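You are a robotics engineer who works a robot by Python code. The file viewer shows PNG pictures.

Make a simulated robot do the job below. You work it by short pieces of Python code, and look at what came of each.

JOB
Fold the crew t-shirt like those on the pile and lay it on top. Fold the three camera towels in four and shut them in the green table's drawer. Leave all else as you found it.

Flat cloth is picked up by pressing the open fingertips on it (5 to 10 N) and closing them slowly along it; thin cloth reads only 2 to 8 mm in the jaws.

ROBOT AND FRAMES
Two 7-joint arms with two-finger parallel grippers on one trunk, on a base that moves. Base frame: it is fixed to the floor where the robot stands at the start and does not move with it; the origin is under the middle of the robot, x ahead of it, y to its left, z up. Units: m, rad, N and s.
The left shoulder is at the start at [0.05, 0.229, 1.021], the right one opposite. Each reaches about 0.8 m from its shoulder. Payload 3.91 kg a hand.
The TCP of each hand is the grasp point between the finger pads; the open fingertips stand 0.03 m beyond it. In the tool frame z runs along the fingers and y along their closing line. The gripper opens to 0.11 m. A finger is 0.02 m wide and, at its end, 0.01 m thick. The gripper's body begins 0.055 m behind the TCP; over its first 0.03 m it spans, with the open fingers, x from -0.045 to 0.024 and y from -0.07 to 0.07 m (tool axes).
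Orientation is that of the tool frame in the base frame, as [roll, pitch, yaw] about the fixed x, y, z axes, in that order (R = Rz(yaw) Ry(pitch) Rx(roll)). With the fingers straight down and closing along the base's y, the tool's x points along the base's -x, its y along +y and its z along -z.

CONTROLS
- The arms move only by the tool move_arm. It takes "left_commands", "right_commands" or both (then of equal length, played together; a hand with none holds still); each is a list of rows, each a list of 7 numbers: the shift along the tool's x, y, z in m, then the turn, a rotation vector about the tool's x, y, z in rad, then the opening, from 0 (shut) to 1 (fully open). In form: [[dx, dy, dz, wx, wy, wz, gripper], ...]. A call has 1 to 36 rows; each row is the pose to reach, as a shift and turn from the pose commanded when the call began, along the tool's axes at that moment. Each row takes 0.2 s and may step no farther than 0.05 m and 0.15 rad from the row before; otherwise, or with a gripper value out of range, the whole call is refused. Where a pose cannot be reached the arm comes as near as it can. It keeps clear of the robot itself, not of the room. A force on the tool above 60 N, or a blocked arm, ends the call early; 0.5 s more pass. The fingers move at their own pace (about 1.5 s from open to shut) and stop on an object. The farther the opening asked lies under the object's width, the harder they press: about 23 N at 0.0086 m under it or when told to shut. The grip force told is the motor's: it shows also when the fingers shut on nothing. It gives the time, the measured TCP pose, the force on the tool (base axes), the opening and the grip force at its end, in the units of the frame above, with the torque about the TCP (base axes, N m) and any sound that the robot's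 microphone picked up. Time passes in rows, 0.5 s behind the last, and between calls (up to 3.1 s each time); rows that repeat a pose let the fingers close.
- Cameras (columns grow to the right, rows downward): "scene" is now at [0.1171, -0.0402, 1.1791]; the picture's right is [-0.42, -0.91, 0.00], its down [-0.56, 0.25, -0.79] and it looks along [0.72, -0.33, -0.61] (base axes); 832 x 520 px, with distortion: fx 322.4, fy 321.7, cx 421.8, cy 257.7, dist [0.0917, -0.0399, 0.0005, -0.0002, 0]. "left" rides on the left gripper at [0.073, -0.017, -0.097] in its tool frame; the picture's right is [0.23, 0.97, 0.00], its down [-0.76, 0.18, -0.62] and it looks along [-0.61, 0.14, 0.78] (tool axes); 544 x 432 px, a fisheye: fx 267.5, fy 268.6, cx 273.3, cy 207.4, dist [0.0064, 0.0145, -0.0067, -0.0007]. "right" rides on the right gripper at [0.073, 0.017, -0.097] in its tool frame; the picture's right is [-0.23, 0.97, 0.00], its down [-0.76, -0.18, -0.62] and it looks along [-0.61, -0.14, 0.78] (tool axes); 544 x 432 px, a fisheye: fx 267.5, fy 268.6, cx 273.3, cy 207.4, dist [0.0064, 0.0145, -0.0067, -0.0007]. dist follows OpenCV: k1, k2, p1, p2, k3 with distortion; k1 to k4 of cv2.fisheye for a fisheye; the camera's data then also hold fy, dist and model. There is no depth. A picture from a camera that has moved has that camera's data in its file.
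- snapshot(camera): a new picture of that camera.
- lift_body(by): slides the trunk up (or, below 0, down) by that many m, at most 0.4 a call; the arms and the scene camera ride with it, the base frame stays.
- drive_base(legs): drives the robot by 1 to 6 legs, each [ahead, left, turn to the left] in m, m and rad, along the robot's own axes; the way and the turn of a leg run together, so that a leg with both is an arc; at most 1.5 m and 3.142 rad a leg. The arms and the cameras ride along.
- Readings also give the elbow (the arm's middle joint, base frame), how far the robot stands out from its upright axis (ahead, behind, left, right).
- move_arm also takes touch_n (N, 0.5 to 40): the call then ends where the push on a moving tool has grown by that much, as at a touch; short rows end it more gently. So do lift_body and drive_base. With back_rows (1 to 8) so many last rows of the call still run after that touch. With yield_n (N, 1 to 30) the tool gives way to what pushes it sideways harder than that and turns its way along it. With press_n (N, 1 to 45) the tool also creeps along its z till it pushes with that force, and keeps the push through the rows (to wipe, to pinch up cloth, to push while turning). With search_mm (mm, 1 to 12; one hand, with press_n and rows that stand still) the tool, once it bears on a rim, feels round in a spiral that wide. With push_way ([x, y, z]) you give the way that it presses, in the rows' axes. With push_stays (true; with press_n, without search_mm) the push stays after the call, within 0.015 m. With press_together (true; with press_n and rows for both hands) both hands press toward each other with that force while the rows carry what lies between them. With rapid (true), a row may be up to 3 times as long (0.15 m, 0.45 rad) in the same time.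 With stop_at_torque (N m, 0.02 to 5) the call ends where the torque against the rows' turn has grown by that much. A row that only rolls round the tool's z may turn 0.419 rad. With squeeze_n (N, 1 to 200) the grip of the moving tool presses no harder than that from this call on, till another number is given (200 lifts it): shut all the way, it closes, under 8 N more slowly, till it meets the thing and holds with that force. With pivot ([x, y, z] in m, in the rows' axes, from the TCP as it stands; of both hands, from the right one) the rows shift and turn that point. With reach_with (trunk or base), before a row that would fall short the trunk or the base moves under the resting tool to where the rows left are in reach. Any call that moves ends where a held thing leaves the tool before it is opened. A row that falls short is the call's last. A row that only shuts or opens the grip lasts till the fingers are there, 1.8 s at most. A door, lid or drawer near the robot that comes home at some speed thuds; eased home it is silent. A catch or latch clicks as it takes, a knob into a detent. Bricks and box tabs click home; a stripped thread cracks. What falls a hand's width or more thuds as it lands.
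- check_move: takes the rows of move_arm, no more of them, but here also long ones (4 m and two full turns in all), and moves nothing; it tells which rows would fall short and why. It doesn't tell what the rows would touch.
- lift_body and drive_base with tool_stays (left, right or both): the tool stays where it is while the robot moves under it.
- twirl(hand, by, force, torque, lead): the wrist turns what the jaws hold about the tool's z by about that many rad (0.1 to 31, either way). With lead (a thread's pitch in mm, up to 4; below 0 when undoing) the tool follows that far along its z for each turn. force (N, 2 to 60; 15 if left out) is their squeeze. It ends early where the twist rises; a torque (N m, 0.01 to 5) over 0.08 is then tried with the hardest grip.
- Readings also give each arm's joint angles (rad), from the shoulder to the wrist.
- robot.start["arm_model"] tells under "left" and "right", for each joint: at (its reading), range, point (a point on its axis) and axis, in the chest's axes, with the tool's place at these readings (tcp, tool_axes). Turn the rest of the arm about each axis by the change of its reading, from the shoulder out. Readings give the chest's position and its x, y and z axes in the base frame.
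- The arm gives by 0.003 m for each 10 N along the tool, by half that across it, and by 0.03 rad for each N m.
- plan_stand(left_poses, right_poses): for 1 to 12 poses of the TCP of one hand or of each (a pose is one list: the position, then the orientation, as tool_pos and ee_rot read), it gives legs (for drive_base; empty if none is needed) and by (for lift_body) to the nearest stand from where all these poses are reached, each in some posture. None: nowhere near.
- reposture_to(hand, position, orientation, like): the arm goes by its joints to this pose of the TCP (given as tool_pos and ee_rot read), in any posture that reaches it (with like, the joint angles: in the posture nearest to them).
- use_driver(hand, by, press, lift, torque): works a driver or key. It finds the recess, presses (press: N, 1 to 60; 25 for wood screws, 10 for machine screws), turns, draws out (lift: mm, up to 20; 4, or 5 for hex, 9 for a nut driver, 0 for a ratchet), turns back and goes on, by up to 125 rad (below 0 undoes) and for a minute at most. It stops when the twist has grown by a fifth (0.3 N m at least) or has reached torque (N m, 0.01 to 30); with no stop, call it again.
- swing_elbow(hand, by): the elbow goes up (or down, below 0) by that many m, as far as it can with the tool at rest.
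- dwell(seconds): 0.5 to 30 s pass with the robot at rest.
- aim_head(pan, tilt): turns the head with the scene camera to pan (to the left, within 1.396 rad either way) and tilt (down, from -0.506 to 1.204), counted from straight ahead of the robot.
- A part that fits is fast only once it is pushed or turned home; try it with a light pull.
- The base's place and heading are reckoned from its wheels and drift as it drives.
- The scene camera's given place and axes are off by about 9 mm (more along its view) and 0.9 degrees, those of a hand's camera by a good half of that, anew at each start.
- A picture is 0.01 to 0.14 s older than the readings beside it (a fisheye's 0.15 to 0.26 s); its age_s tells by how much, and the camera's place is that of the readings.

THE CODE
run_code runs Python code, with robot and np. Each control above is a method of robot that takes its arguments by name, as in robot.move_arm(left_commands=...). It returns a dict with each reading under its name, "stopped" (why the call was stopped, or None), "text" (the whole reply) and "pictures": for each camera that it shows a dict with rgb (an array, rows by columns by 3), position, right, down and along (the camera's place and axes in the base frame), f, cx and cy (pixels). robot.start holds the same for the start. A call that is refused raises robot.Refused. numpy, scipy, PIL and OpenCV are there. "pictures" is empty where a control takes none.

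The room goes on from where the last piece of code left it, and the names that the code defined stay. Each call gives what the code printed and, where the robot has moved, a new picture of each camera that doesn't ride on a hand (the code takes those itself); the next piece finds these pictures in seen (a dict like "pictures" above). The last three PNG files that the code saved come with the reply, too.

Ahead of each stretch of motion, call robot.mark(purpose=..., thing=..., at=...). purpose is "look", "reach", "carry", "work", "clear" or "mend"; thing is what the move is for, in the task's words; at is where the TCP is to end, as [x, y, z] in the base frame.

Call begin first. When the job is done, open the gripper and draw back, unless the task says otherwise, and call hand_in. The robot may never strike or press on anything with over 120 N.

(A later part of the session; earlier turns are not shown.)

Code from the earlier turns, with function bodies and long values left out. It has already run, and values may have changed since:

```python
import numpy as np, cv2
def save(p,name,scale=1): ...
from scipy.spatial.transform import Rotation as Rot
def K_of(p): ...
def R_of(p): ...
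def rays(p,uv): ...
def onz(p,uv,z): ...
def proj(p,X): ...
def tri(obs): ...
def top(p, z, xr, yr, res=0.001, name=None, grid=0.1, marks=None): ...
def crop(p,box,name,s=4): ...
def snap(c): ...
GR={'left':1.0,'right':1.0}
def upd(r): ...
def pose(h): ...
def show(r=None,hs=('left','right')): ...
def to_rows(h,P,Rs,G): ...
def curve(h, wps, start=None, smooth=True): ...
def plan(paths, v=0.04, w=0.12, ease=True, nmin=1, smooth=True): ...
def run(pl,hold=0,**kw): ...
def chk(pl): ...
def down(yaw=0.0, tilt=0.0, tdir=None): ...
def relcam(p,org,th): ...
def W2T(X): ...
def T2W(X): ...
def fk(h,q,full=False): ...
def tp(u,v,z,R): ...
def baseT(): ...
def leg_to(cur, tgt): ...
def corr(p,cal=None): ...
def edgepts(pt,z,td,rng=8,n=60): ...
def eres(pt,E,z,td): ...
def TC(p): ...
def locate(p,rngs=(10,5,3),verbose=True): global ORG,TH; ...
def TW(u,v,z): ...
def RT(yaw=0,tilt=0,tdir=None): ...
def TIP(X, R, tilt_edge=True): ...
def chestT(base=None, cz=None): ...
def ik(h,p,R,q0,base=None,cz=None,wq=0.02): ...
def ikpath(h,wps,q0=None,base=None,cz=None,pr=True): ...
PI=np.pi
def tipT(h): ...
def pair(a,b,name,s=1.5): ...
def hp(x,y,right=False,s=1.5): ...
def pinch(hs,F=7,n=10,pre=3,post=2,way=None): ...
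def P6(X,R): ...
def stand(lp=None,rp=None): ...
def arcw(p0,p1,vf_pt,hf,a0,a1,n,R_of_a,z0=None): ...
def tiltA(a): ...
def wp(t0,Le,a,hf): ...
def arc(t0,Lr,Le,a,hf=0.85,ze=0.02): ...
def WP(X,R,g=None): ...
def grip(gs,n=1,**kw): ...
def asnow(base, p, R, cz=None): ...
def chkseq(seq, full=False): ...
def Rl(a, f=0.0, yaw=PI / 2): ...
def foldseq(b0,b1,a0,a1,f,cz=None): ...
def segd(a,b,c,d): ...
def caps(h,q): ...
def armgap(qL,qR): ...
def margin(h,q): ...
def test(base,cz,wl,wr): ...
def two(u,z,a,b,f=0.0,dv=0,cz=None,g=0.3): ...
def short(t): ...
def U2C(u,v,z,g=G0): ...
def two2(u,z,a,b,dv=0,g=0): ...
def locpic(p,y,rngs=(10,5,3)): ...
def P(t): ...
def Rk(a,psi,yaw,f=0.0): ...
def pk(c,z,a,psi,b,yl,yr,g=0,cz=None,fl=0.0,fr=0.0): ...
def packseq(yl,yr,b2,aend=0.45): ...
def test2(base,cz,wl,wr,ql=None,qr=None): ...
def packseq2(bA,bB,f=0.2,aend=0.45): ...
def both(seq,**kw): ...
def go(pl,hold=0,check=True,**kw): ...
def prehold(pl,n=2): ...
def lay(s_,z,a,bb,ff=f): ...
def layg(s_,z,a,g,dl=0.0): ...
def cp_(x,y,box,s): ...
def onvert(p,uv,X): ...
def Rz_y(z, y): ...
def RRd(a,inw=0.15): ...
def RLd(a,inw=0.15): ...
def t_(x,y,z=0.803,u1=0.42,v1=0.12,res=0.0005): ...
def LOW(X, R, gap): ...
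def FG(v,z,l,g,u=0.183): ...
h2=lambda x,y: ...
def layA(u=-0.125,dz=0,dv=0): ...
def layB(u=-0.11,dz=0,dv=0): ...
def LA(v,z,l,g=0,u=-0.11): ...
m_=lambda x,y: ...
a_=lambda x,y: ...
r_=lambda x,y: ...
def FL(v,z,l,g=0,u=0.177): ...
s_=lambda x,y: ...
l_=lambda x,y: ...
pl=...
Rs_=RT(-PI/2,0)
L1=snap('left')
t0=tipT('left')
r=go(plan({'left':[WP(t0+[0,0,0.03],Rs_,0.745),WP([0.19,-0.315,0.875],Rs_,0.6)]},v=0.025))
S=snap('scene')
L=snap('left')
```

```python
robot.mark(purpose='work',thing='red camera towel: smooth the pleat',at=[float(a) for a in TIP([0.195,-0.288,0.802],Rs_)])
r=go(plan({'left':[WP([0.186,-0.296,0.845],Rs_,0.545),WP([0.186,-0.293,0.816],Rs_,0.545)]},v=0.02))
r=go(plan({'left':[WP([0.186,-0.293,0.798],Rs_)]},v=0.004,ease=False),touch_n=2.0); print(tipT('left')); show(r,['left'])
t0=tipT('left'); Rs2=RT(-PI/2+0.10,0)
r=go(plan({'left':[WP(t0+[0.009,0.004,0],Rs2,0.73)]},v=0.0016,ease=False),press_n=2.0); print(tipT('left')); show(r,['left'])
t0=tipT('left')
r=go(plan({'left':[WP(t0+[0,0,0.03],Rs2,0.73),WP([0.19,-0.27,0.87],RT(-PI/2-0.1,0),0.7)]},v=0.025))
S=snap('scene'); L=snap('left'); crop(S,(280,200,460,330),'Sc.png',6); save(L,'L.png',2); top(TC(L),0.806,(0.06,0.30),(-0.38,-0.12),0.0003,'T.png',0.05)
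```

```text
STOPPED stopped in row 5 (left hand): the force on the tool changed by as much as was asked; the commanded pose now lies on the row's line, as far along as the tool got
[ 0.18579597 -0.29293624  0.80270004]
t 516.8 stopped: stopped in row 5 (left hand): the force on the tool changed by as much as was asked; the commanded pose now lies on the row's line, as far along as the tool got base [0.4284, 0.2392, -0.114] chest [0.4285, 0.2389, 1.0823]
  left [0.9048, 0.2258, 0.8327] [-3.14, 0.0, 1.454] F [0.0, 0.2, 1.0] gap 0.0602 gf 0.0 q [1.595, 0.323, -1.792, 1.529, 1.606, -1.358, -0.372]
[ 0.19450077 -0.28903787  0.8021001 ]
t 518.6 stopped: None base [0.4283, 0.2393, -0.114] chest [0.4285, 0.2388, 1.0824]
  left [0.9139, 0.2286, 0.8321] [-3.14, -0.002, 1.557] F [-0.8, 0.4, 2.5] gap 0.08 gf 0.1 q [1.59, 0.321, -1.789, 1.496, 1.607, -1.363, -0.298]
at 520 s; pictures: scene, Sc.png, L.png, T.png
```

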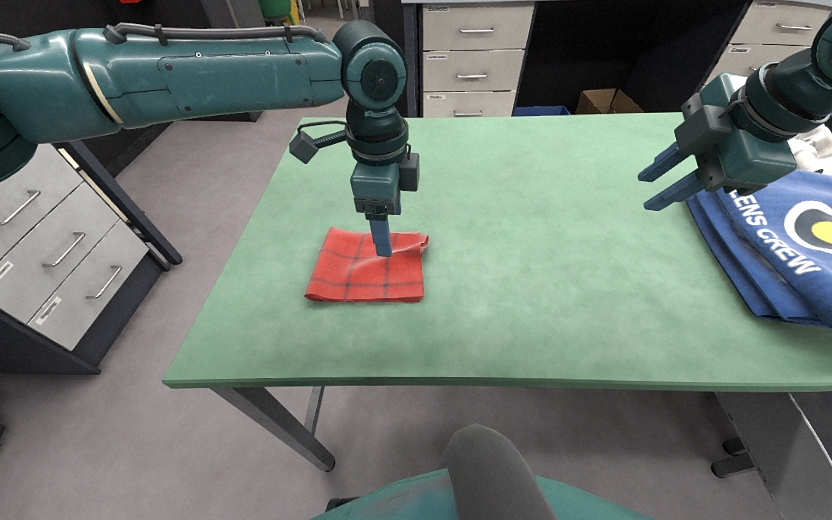

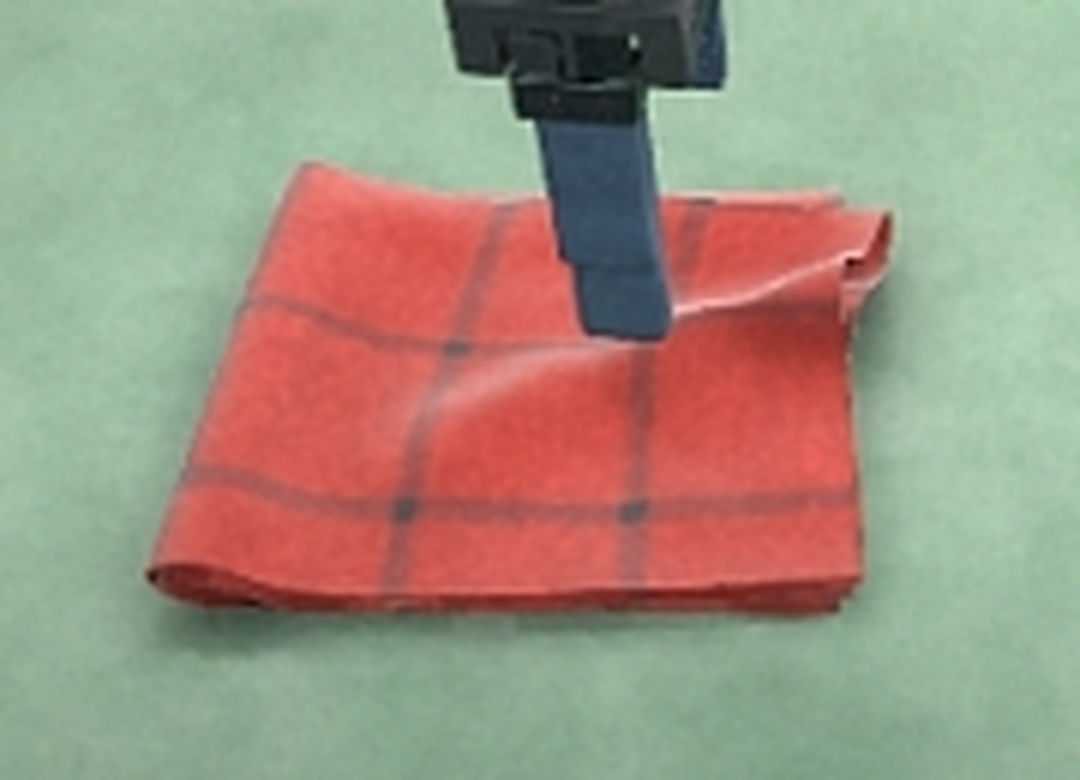

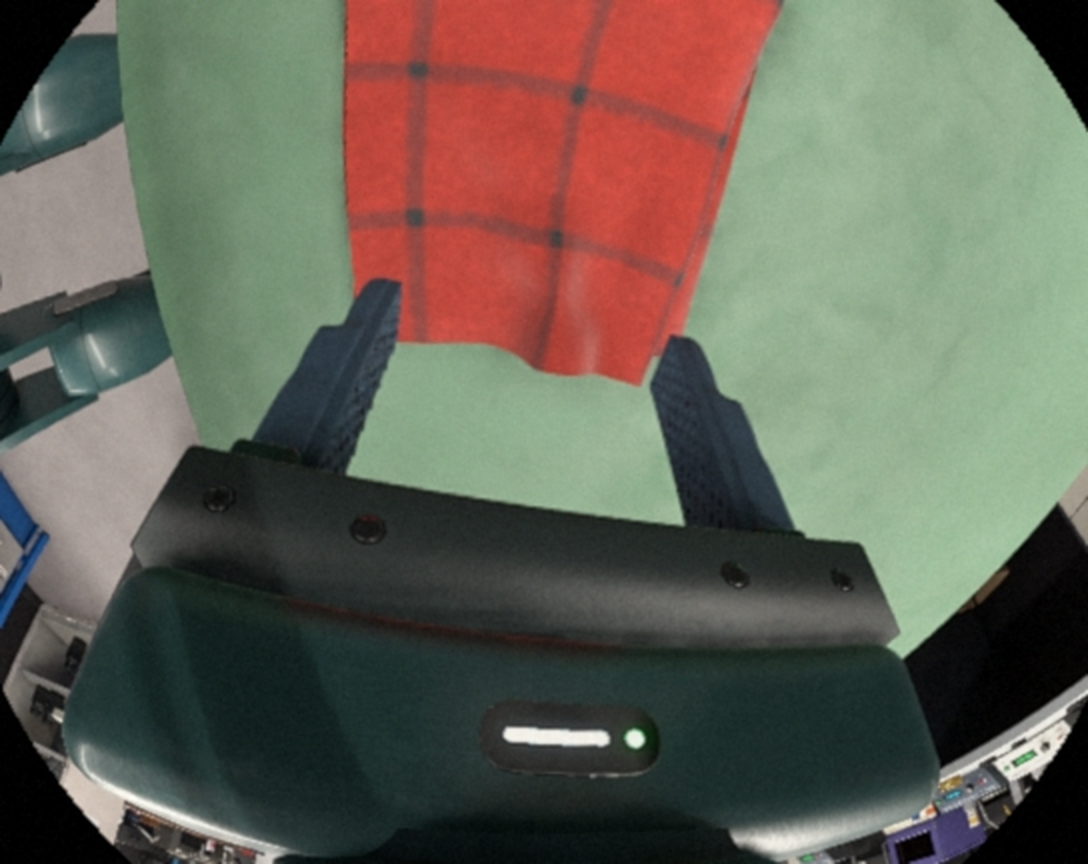

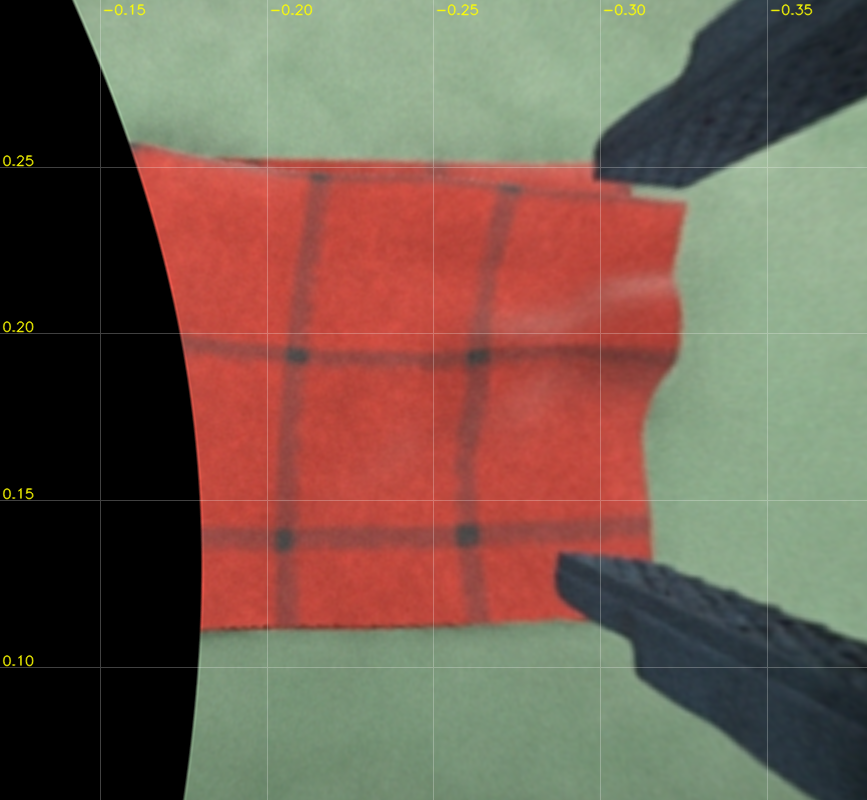

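```python
robot.mark(purpose='work',thing='red camera towel: slide to the edge',at=[float(a) for a in TIP([0.183,-0.03,0.802],Rs_)])
r=go(plan({'left':[WP([0.184,-0.22,0.84],Rs_,0.68),WP([0.183,-0.212,0.812],Rs_,0.68)]},v=0.025))
r=go(plan({'left':[WP([0.183,-0.212,0.797],Rs_)]},v=0.004,ease=False),touch_n=2.0); print(tipT('left'))
t0=tipT('left')
r=go(plan({'left':[WP(t0+[0,0.182,0],Rs_,0.68)]},v=0.016),press_n=2.5); print(tipT('left')); show(r,['left'])
Rg=RT(0.0,1.3,-PI/2); ug=0.183
pl=plan({'left':[WP([0.183,-0.025,0.83],Rs_,0.66),WP([0.18,0.035,0.85],RT(-0.7,0.55,-PI/2),0.6),LOW([ug-0.004,0.068,0.772],RT(-0.1,1.2,-PI/2),0.062),LOW([ug,0.048,0.756],Rg,0.064)]},v=0.03,w=0.14)
robot.mark(purpose='reach',thing='folded red camera towel',at=[float(a) for a in TIP([ug,0.012,0.80],Rg)])
r=go(pl); show(r,['left'])
L=snap('left'); S=snap('scene'); save(L,'L.png',2); top(TC(S),0.805,(0.02,0.34),(-0.2,0.12),0.0004,'T.png',0.05)
```

```text
STOPPED stopped in row 4 (left hand): the force on the tool changed by as much as was asked; the commanded pose now lies on the row's line, as far along as the tool got
[ 0.18269391 -0.2129582   0.8021    ]
[ 0.18380277 -0.03132318  0.80130053]
t 526.4 stopped: None base [0.4284, 0.2392, -0.114] chest [0.4286, 0.2387, 1.0822]
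  left [0.9335, 0.4859, 0.8313] [-3.136, 0.002, 1.447] F [0.1, -1.2, 2.5] gap 0.074 gf 0.0 q [1.585, 0.993, -1.782, 1.689, 1.56, -1.375, -0.881]
t 530.4 stopped: None base [0.4283, 0.2393, -0.114] chest [0.4287, 0.239, 1.0836]
  left [0.9445, 0.5853, 0.7943] [-1.84, -0.002, 3.023] F [0.3, 0.3, 0.1] gap 0.065 gf 0.0 q [0.988, 0.853, -1.319, 0.452, 2.712, -1.852, -0.548]
at 530 s; pictures: scene, L.png, T.png
```

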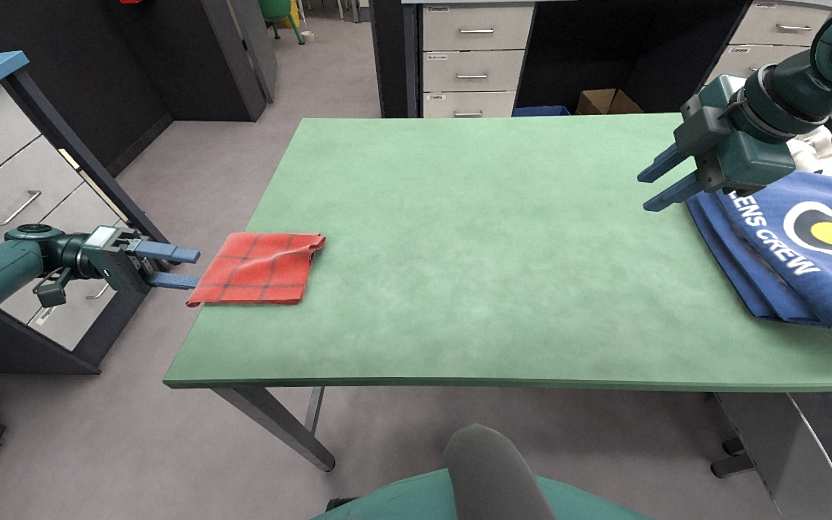

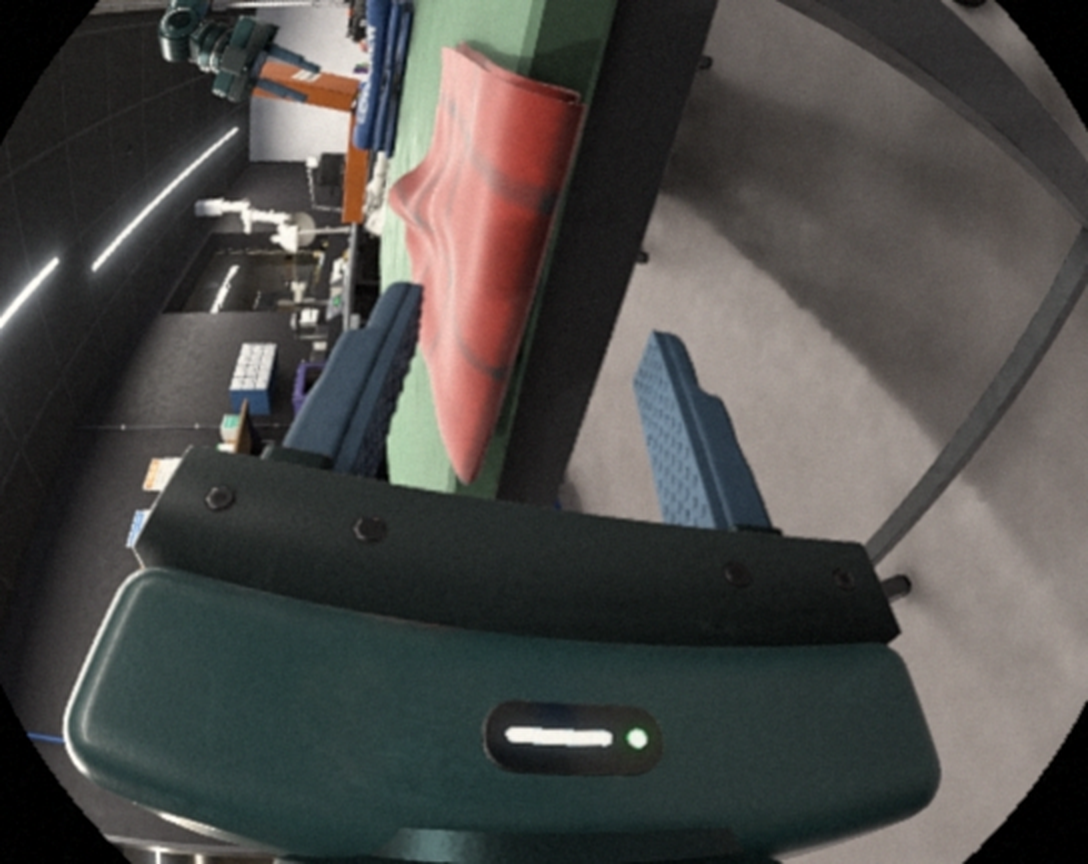

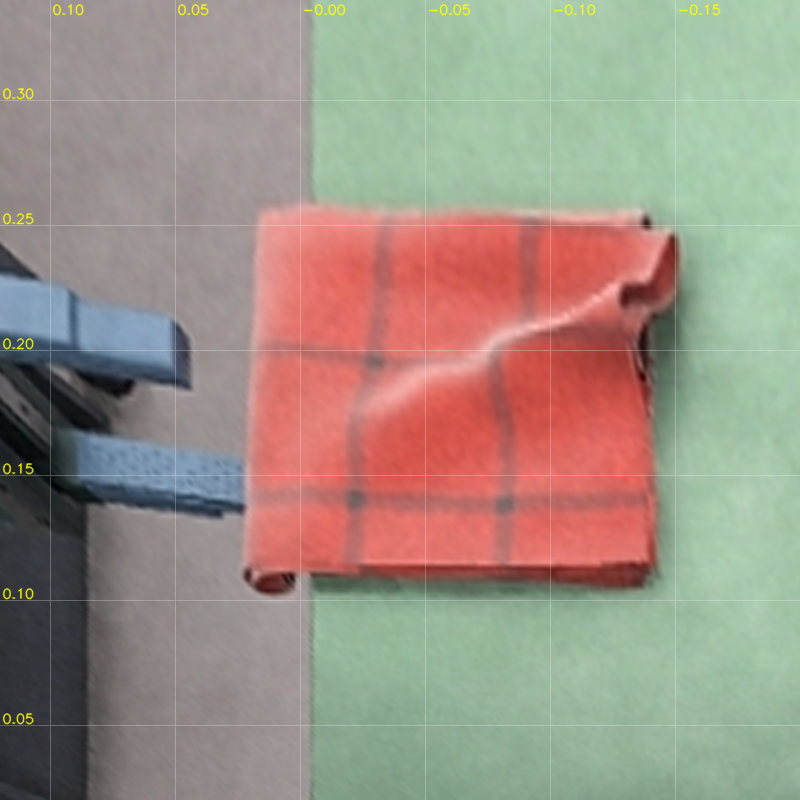

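```python
ug=0.186
pl=plan({'left':[LOW([ug,0.012,0.766],Rg,0.06),LOW([ug,0.010,0.784],Rg,0.048),LOW([ug,0.010,0.795],Rg,0.032),LOW([ug,0.009,0.799],Rg,0.018),LOW([ug,0.008,0.802],Rg,0.0)]},v=0.009,ease=False)
r=go(pl,hold=2)
if r['left_gripper_force']<15: r=grip({'left':0.0})
show(r,['left']); L1=snap('left')
if r['left_finger_gap']>0.004:
    pl=plan({'left':[WP([ug,-0.005,0.86],RT(0,1.0,-PI/2),0),WP([ug,-0.055,0.945],RT(0,0.5,-PI/2),0),WP([ug-0.02,-0.11,1.03],RT(0.2,0.05,-PI/2),0)]},v=0.03,w=0.13)
    robot.mark(purpose='carry',thing='folded red camera towel',at=[float(a) for a in pl['left'][0][-1]])
    r=go(pl); show(r,['left'])
L=snap('left'); S=snap('scene'); pair(L1,L,'P.png'); crop(S,(150,70,380,320),'Sc.png',4)
```

```text
t 532.5 stopped: None base [0.4284, 0.2393, -0.114] chest [0.4288, 0.239, 1.0835]
  left [0.9437, 0.5532, 0.8097] [-1.843, 0.008, 3.028] F [0.1, -0.2, 0.2] gap 0.005 gf 22.8 q [0.85, 0.944, -1.028, 0.782, 2.569, -1.693, -0.391]
t 535.2 stopped: None base [0.4283, 0.2393, -0.114] chest [0.4288, 0.239, 1.084]
  left [0.907, 0.4116, 1.0598] [-3.094, -0.011, -3.063] F [-0.2, 0.2, -0.7] gap 0.0045 gf 22.8 q [1.801, 0.826, -1.354, 1.677, 1.81, -1.895, 1.114]
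at 535 s; pictures: scene, P.png, Sc.png
```

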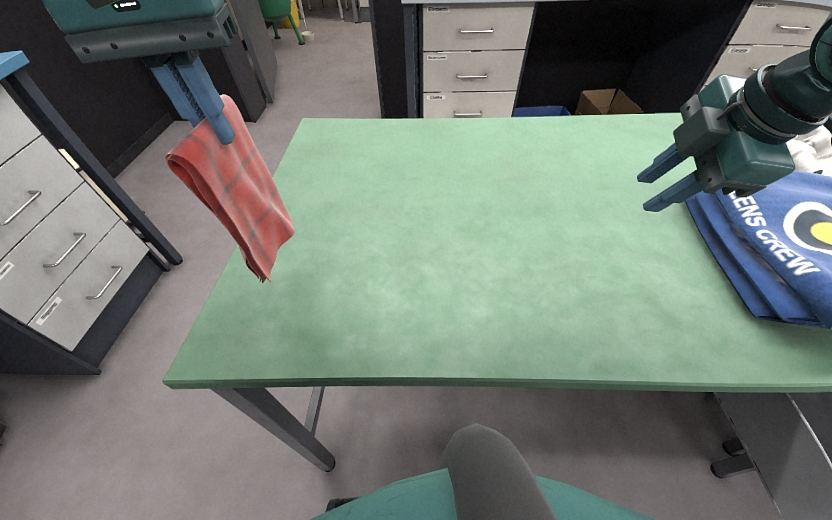

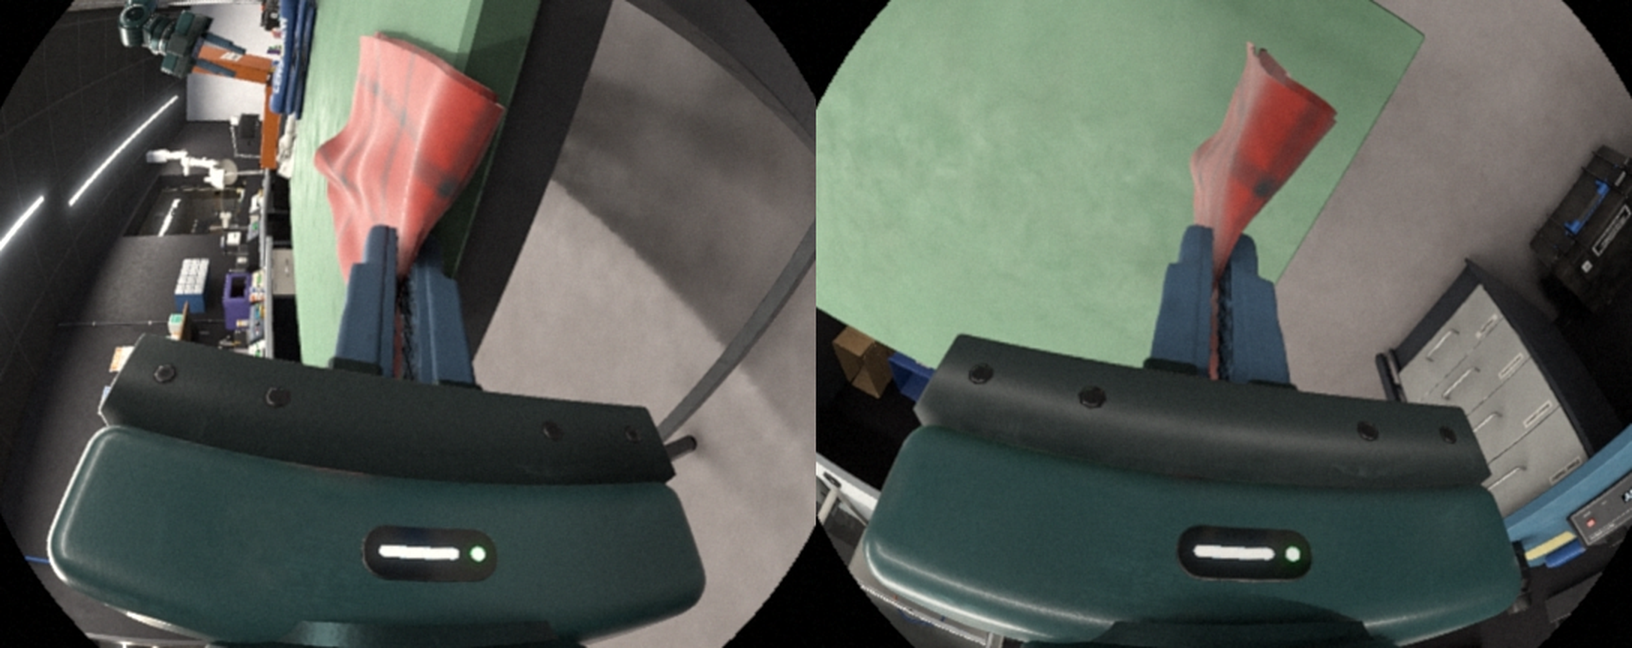

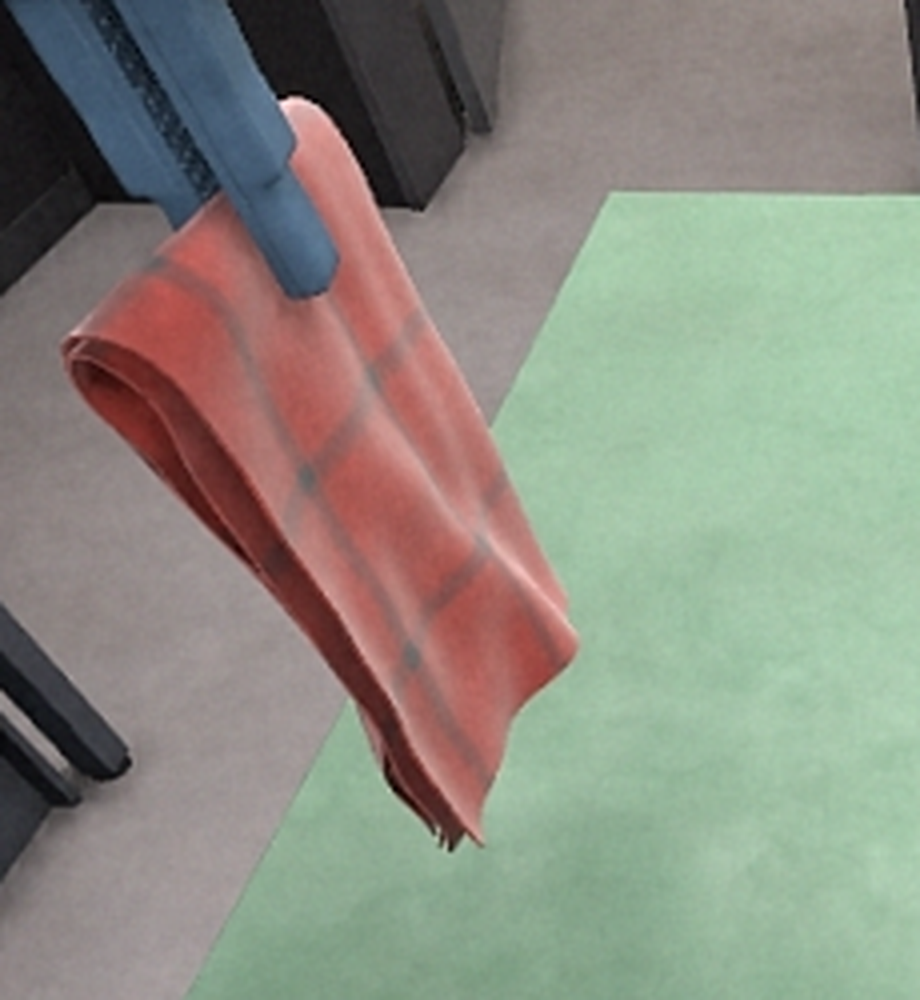

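```python
PB=[(-0.84,0.83,0.0),(-0.85,0.808,-0.08),(-0.885,0.797,-0.2),(-0.925,0.775,-0.35),(-0.96,0.742,-0.5),(-0.985,0.70,-0.65),(-0.995,0.678,-0.7),(-1.035,0.685,-0.55)]
for b in [(-0.60,-0.88,-0.45),(-0.60,-0.92,-0.45),(-0.59,-0.86,-0.6)]:
    for cz in (1.08,1.03):
        pr=np.array(b[:2])+Rot.from_euler('z',b[2]).apply([0.42,-0.26,0])[:2]
        print(b,cz,short(chkseq([(b,cz,LA(v,z,l,0,-0.12),WP([*pr,cz-0.06],RT(PI/2+b[2],0.35,b[2]),0.3)) for v,z,l in PB])))
```

```text
(-0.6, -0.88, -0.45) 1.08 every row is in reach
(-0.6, -0.88, -0.45) 1.03 every row is in reach
(-0.6, -0.92, -0.45) 1.08 every row is in reach
(-0.6, -0.92, -0.45) 1.03 every row is in reach
(-0.59, -0.86, -0.6) 1.08 every row is in reach
(-0.59, -0.86, -0.6) 1.03 every row is in reach
at 537 s; pictures: scene
```

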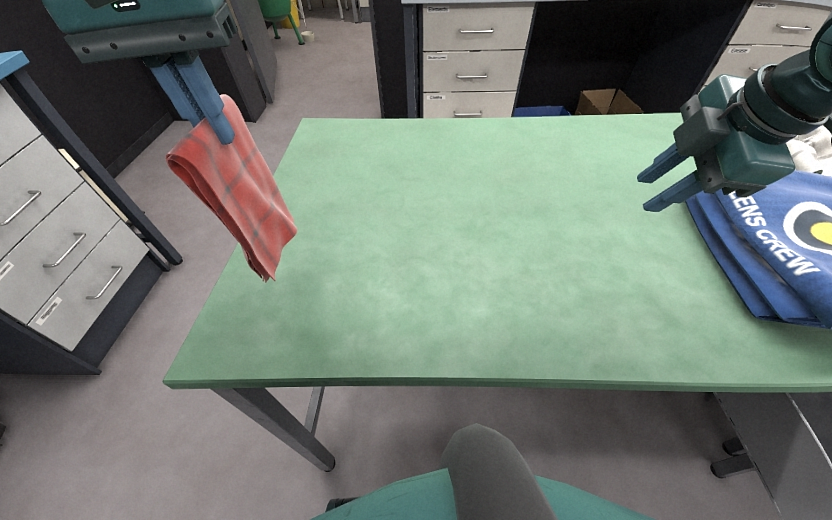

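```python
robot.mark(purpose='carry',thing='folded red camera towel, to the drawer',at=[float(a) for a in T2W([-0.09,-0.865,1.06])])
r=go(plan({'right':[WP([0.14,-0.59,1.01],RRd(0.35),0.3)]},v=0.03))
r=upd(robot.aim_head(pan=0.25,tilt=0.85))
a=(-0.58,-0.52,-0.15); b=(-0.60,-0.87,-0.47)
r=upd(robot.drive_base(legs=[leg_to(baseT(),a),leg_to(a,b)])); print(r['stopped'])
S=snap('scene'); locate(S,(16,8,4,3)); print(tipT('left'),tipT('right')); top(TC(S),0.657,(-0.3,0.1),(-1.22,-0.74),0.0006,'T.png',0.05)
```

```text
None
edges [3, 49, 49, 40] res 0.3 baseT [-0.601 -0.871 -0.49 ] -> [-0.596 -0.872 -0.477]
[-0.08928912 -0.87931797  1.03023691] [-0.33198399 -1.29449858  1.00964433]
at 545 s; pictures: scene, T.png
```

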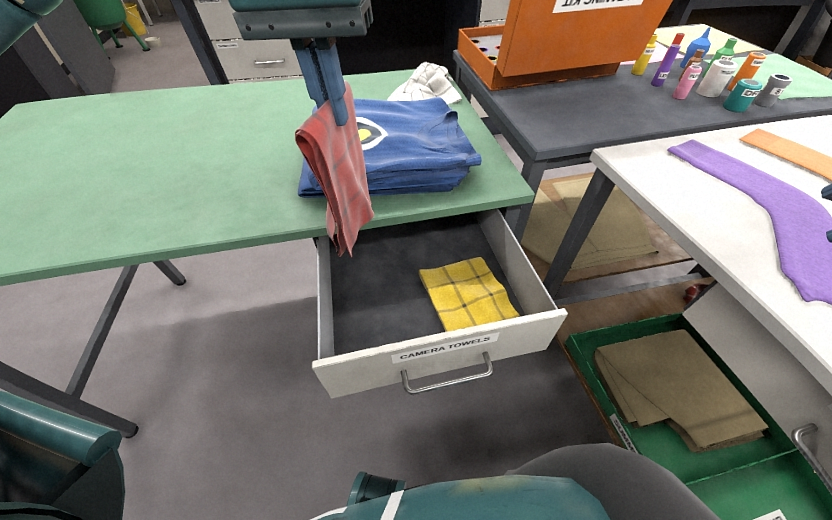

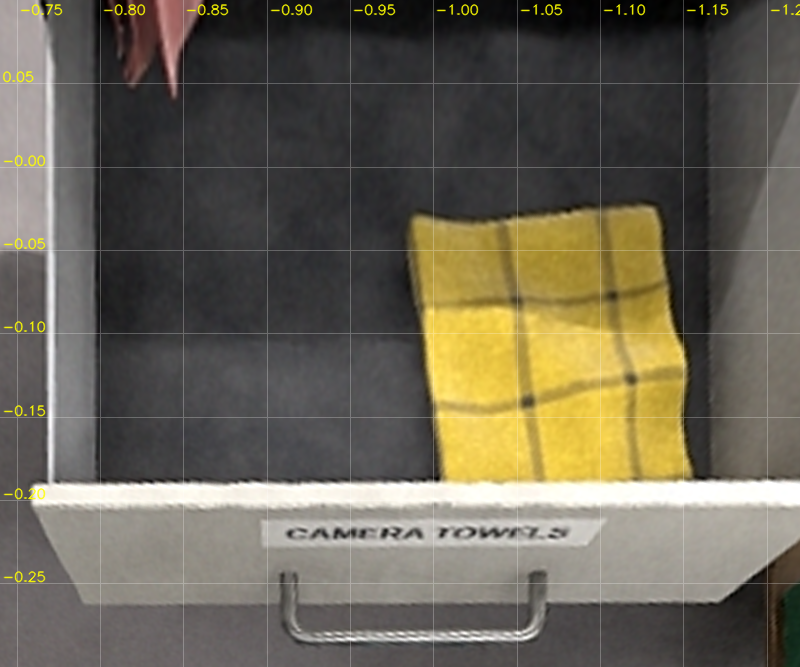

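```python
U=-0.115
PB=[(-0.828,0.826,0.0),(-0.84,0.808,-0.08),(-0.875,0.796,-0.2),(-0.915,0.774,-0.35),(-0.95,0.742,-0.5),(-0.975,0.705,-0.65)]
robot.mark(purpose='carry',thing='folded red camera towel, into the drawer',at=[float(a) for a in LA(-0.985,0.675,-0.7,0,U)[0]])
r=go(plan({'left':[WP([U,-0.845,0.93],RT(-0.1,0,-PI/2),0),LA(*PB[0],0,U)]},v=0.025,w=0.1))
S1=snap('scene')
r=go(plan({'left':[LA(*p,0,U) for p in PB[1:]]},v=0.014,w=0.1)); show(r,['left'])
S=snap('scene'); L=snap('left'); crop(S1,(290,200,470,370),'Sb.png',5); crop(S,(300,220,520,370),'Sc.png',5); save(L,'L.png',2)
```

```text
t 551.5 stopped: None base [0.0558, -0.2567, -0.607] chest [0.0552, -0.2568, 1.0834]
  left [0.5178, -0.4396, 0.7291] [2.494, 0.006, 3.011] F [-0.1, 0.6, -0.6] gap 0.0045 gf 23.2 q [1.295, 0.017, -1.843, 0.869, 1.401, -1.82, 1.382]
at 552 s; pictures: scene, Sb.png, Sc.png, L.png
```

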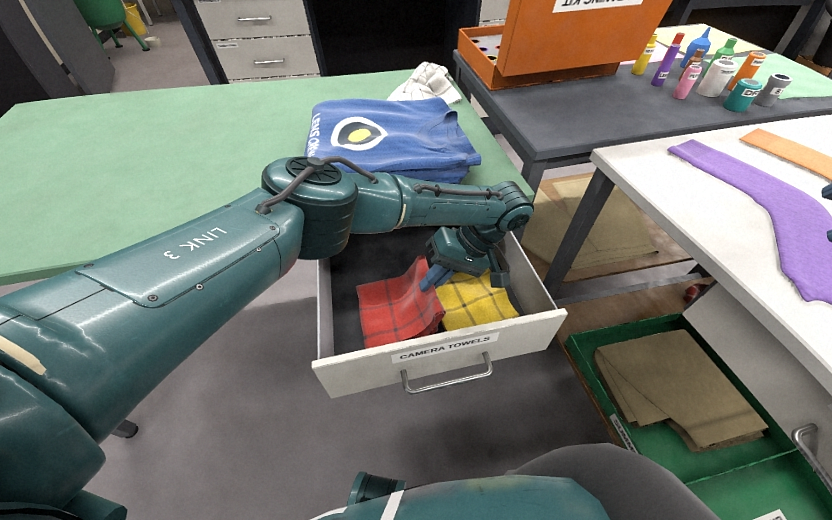

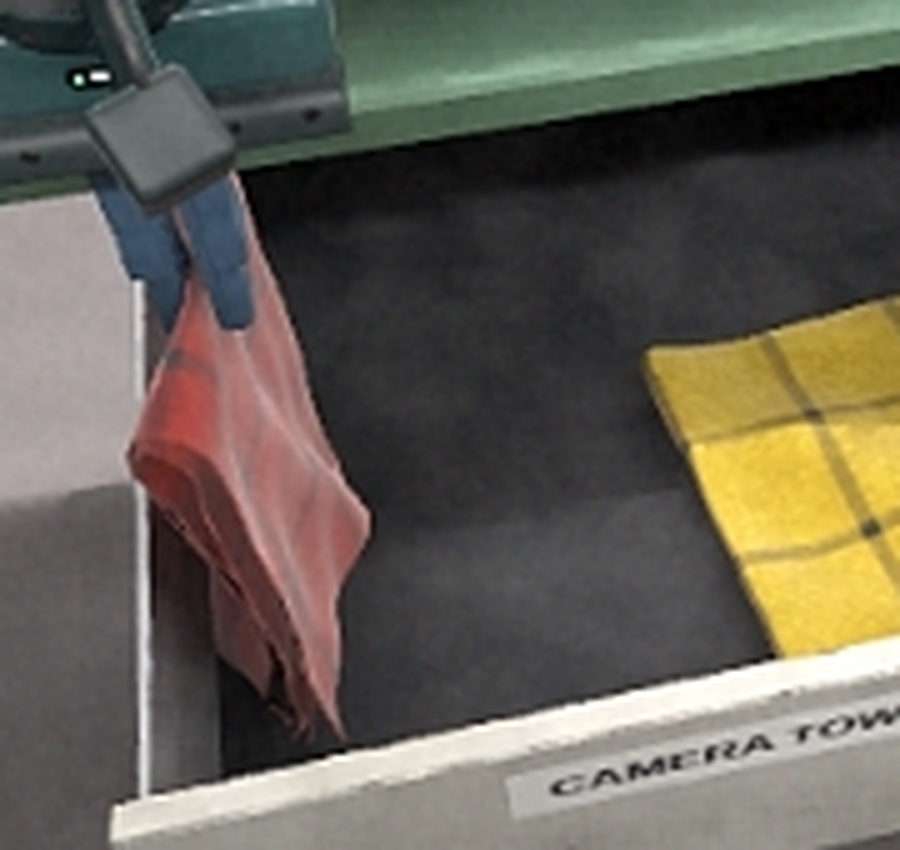

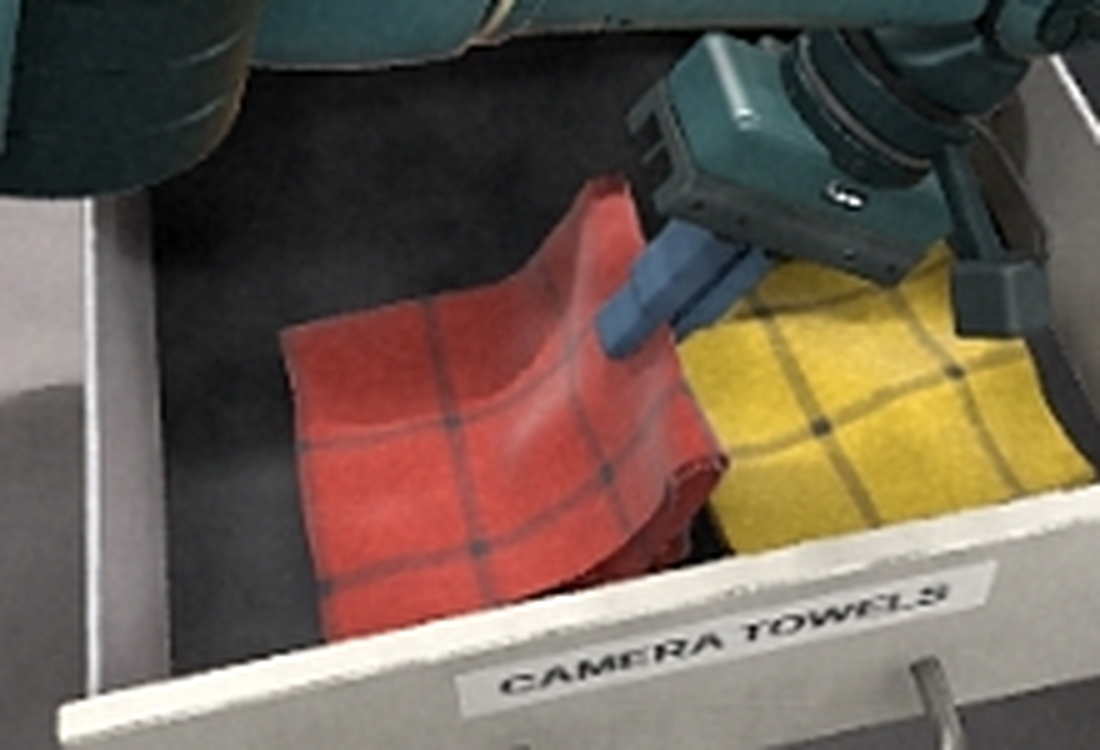

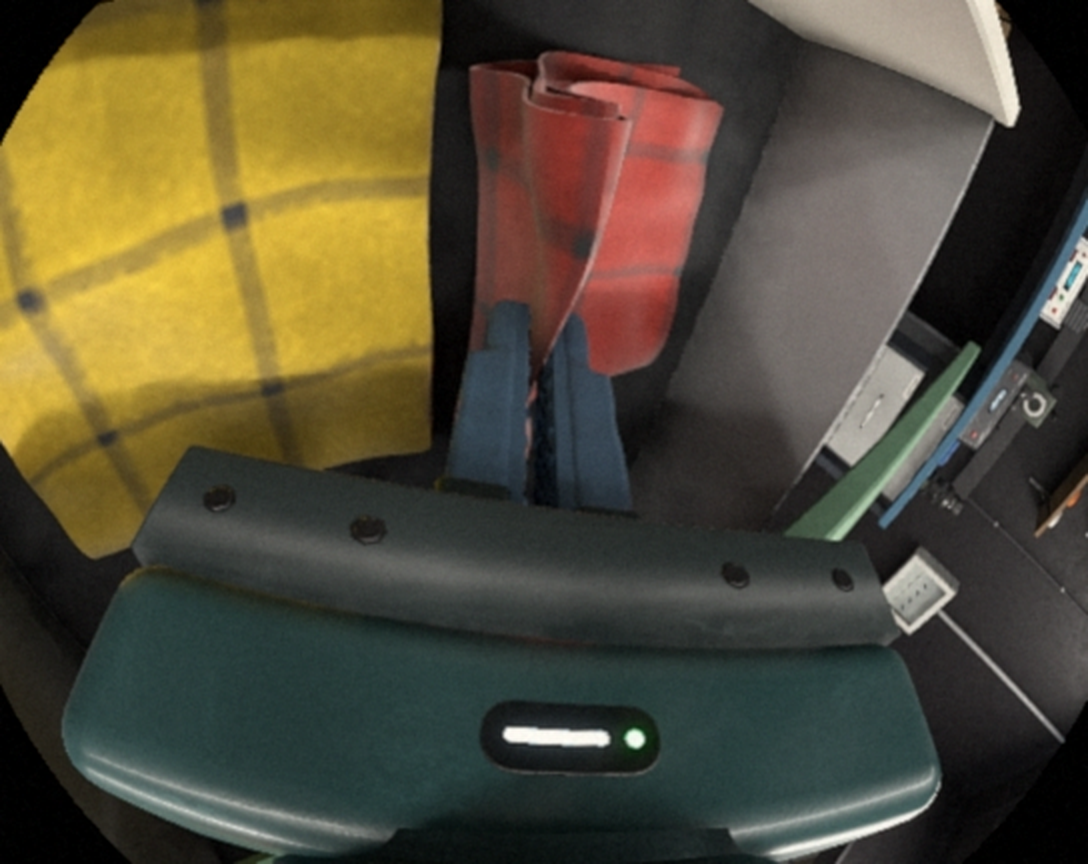

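```python
r=go(plan({'left':[LA(-1.0,0.70,-0.72,0,U),LA(-1.024,0.686,-0.75,0,U)]},v=0.01,w=0.1)); show(r,['left'])
S=snap('scene'); L=snap('left'); crop(S,(300,220,520,370),'Sc.png',5); save(L,'L.png',2)
```

```text
Traceback (most recent call last):
  File "code176", line 2, in <module>
    r=go(plan({'left':[LA(-1.0,0.70,-0.72,0,U),LA(-1.024,0.686,-0.75,0,U)]},v=0.01,w=0.1)); show(r,['left'])
  File "code61", line 6, in go
    if not t.startswith('every'): raise RuntimeError(t)
                                  ^^^^^^^^^^^^^^^^^^^^^
RuntimeError: left hand would fall short: row 5, 6, 7 (row 5: joint 2 at its end (1 is at the shoulder); short by 0.008 m and 0.0 rad; the last pose is in reach with the trunk moved by -0.1 m; with reach_with the robot looks for a place from which the rows are in reach)
at 552 s; pictures: scene
```

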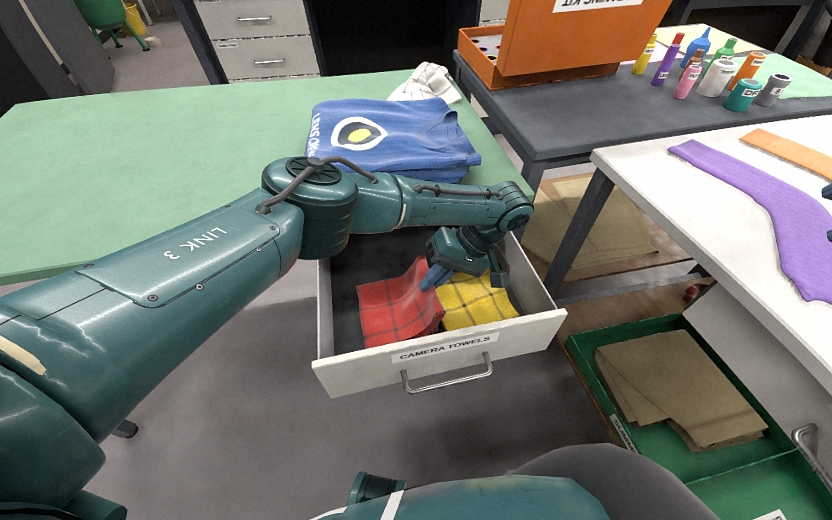

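```python
import inspect
show(); print(baseT(), tipT('left'), tipT('right'), GR)
S=snap('scene'); L=snap('left'); R_=snap('right')
save(S,'s.png',2); pair(L,R_,'lr.png')
top(TC(S),0.657,(-0.32,0.05),(-1.25,-0.72),0.0006,'t.png',0.05)
```

```text
t 551.5 stopped: None base [0.0558, -0.2567, -0.607] chest [0.0552, -0.2568, 1.0834]
  left [0.5178, -0.4396, 0.7291] [2.494, 0.006, 3.011] F [-0.1, 0.6, -0.6] gap 0.0045 gf 23.2 q [1.295, 0.017, -1.843, 0.869, 1.401, -1.82, 1.382]
  right [0.2523, -0.7079, 1.0375] [-2.795, 0.16, -2.178] F [0.0, -0.2, 0.1] gap 0.033 gf 0.1 q [2.316, 1.18, -1.963, 2.112, 1.778, -1.356, -0.632]
[-0.59646808 -0.87217652 -0.47662288] [-0.11446317 -0.97536249  0.70517428] [-0.33185883 -1.29468388  1.00964433] {'left': 0.0, 'right': 0.3}
at 552 s; pictures: s.png, lr.png, t.png
```

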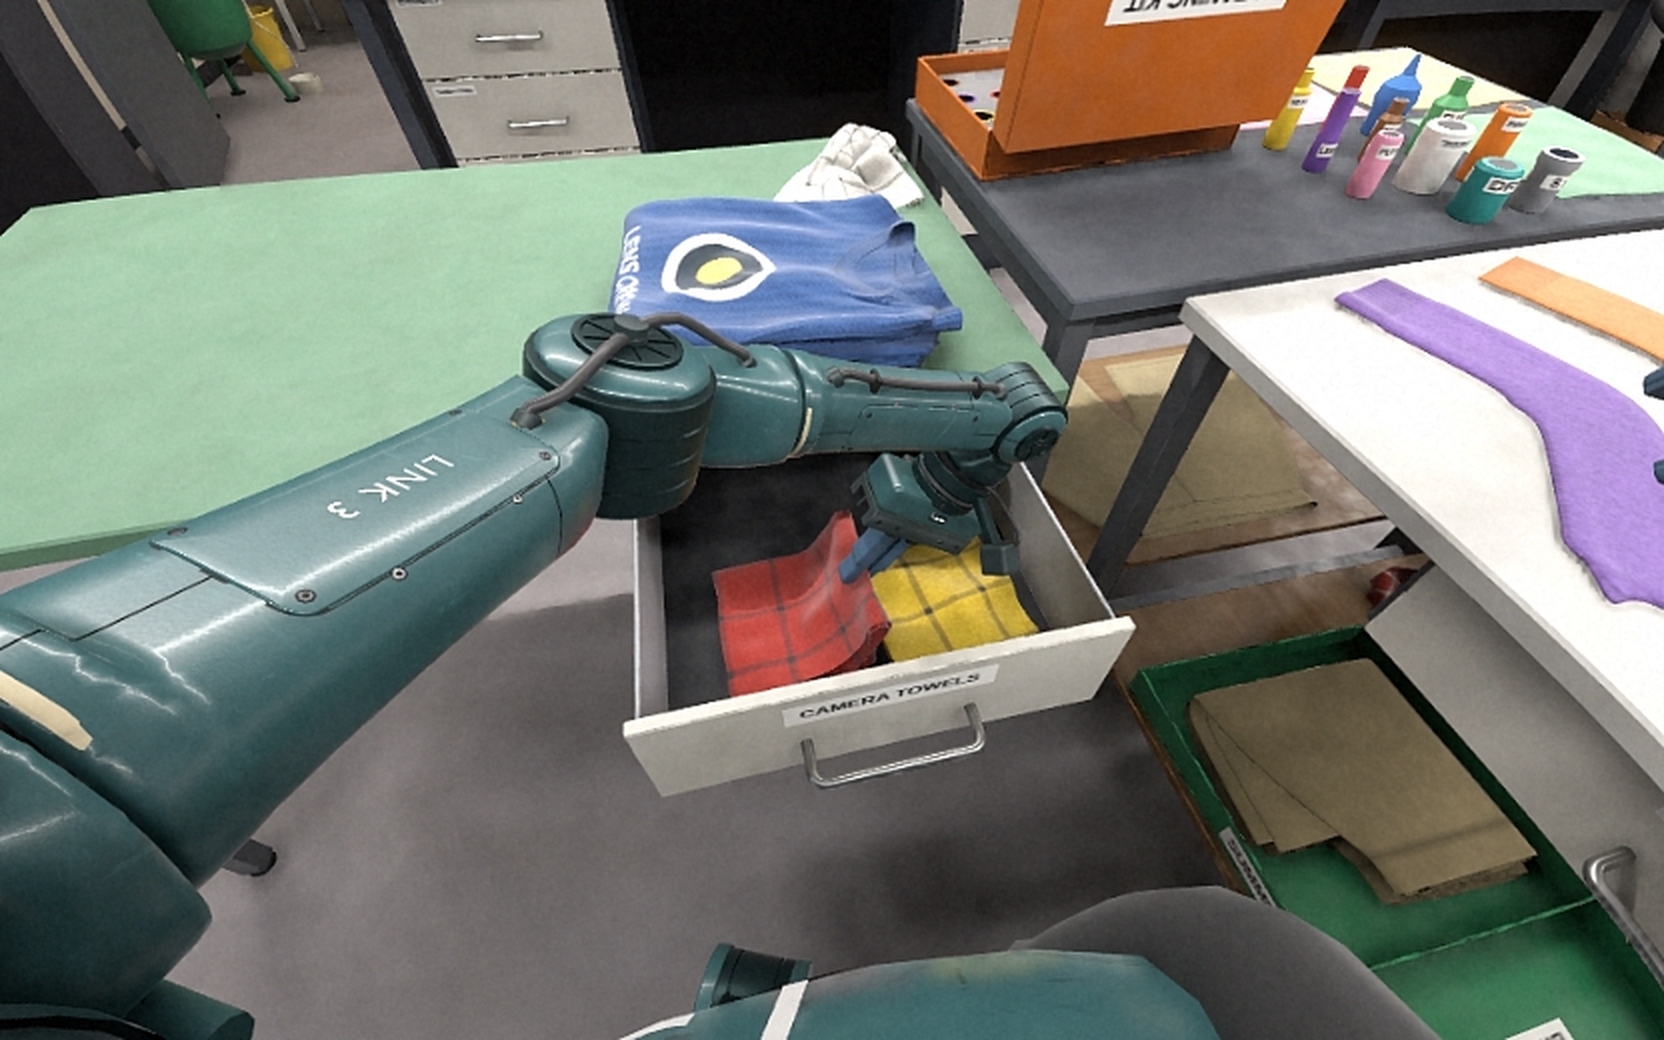

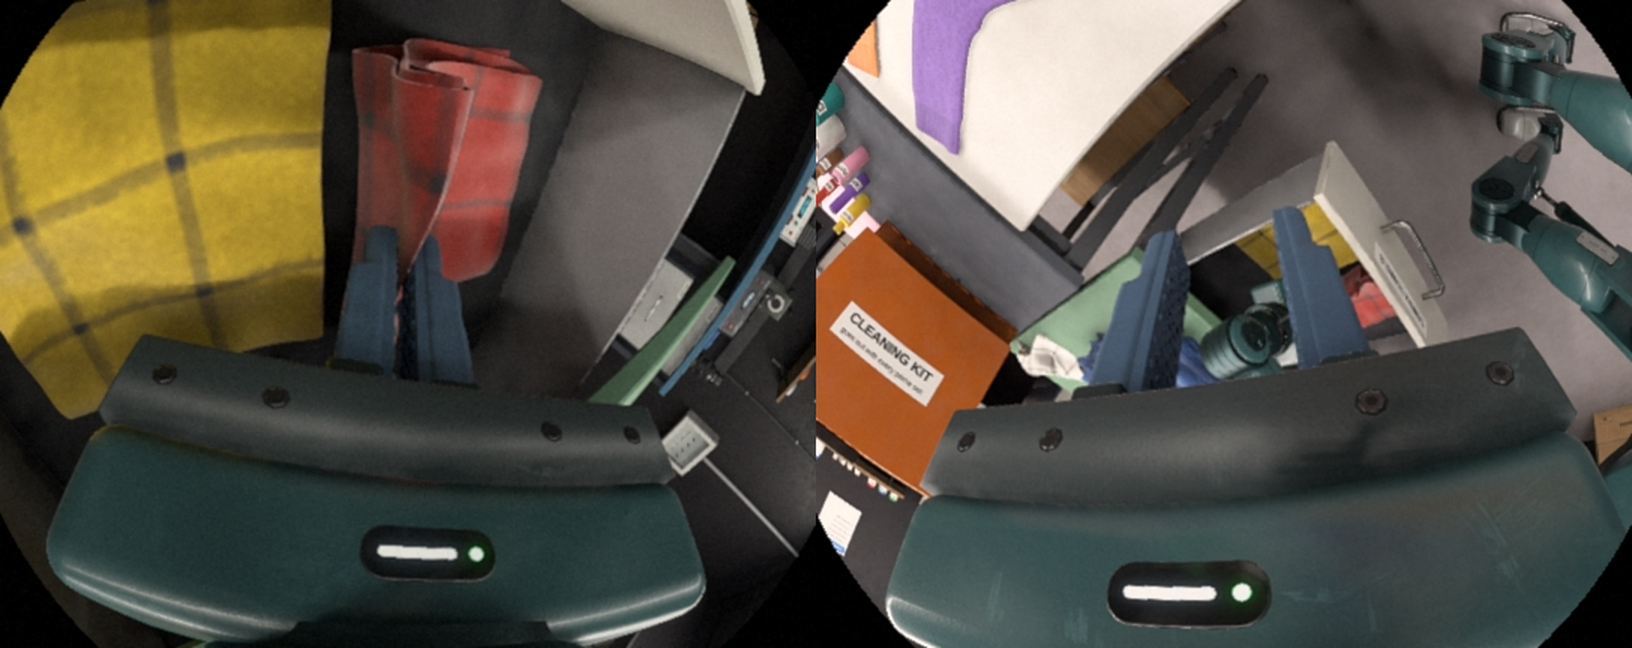

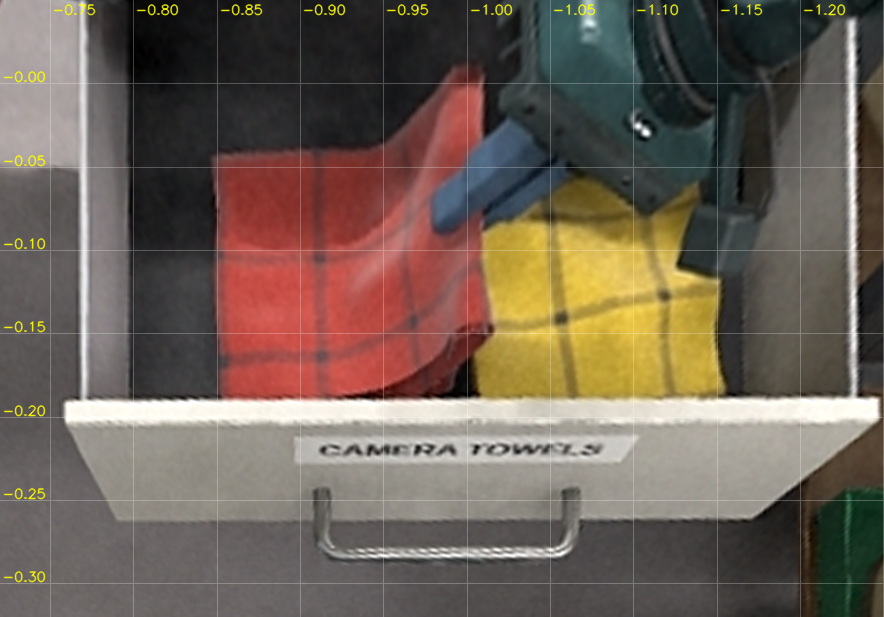

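```python
crop(L,(200,0,400,220),'a.png',5)
crop(S,(340,240,470,360),'b.png',8)
U=-0.115
for seq in ([(-0.995,0.70,-0.62),(-1.012,0.692,-0.58),(-1.024,0.686,-0.55)],[(-0.995,0.70,-0.62),(-1.012,0.692,-0.6),(-1.024,0.686,-0.6)]):
    pl=plan({'left':[LA(v,z,l,0,U) for v,z,l in seq]},v=0.012,w=0.06)
    print(len(pl['left'][0]),chk(pl))
```

```text
6 every row is in reach
6 every row is in reach
at 552 s; pictures: scene, a.png, b.png
```

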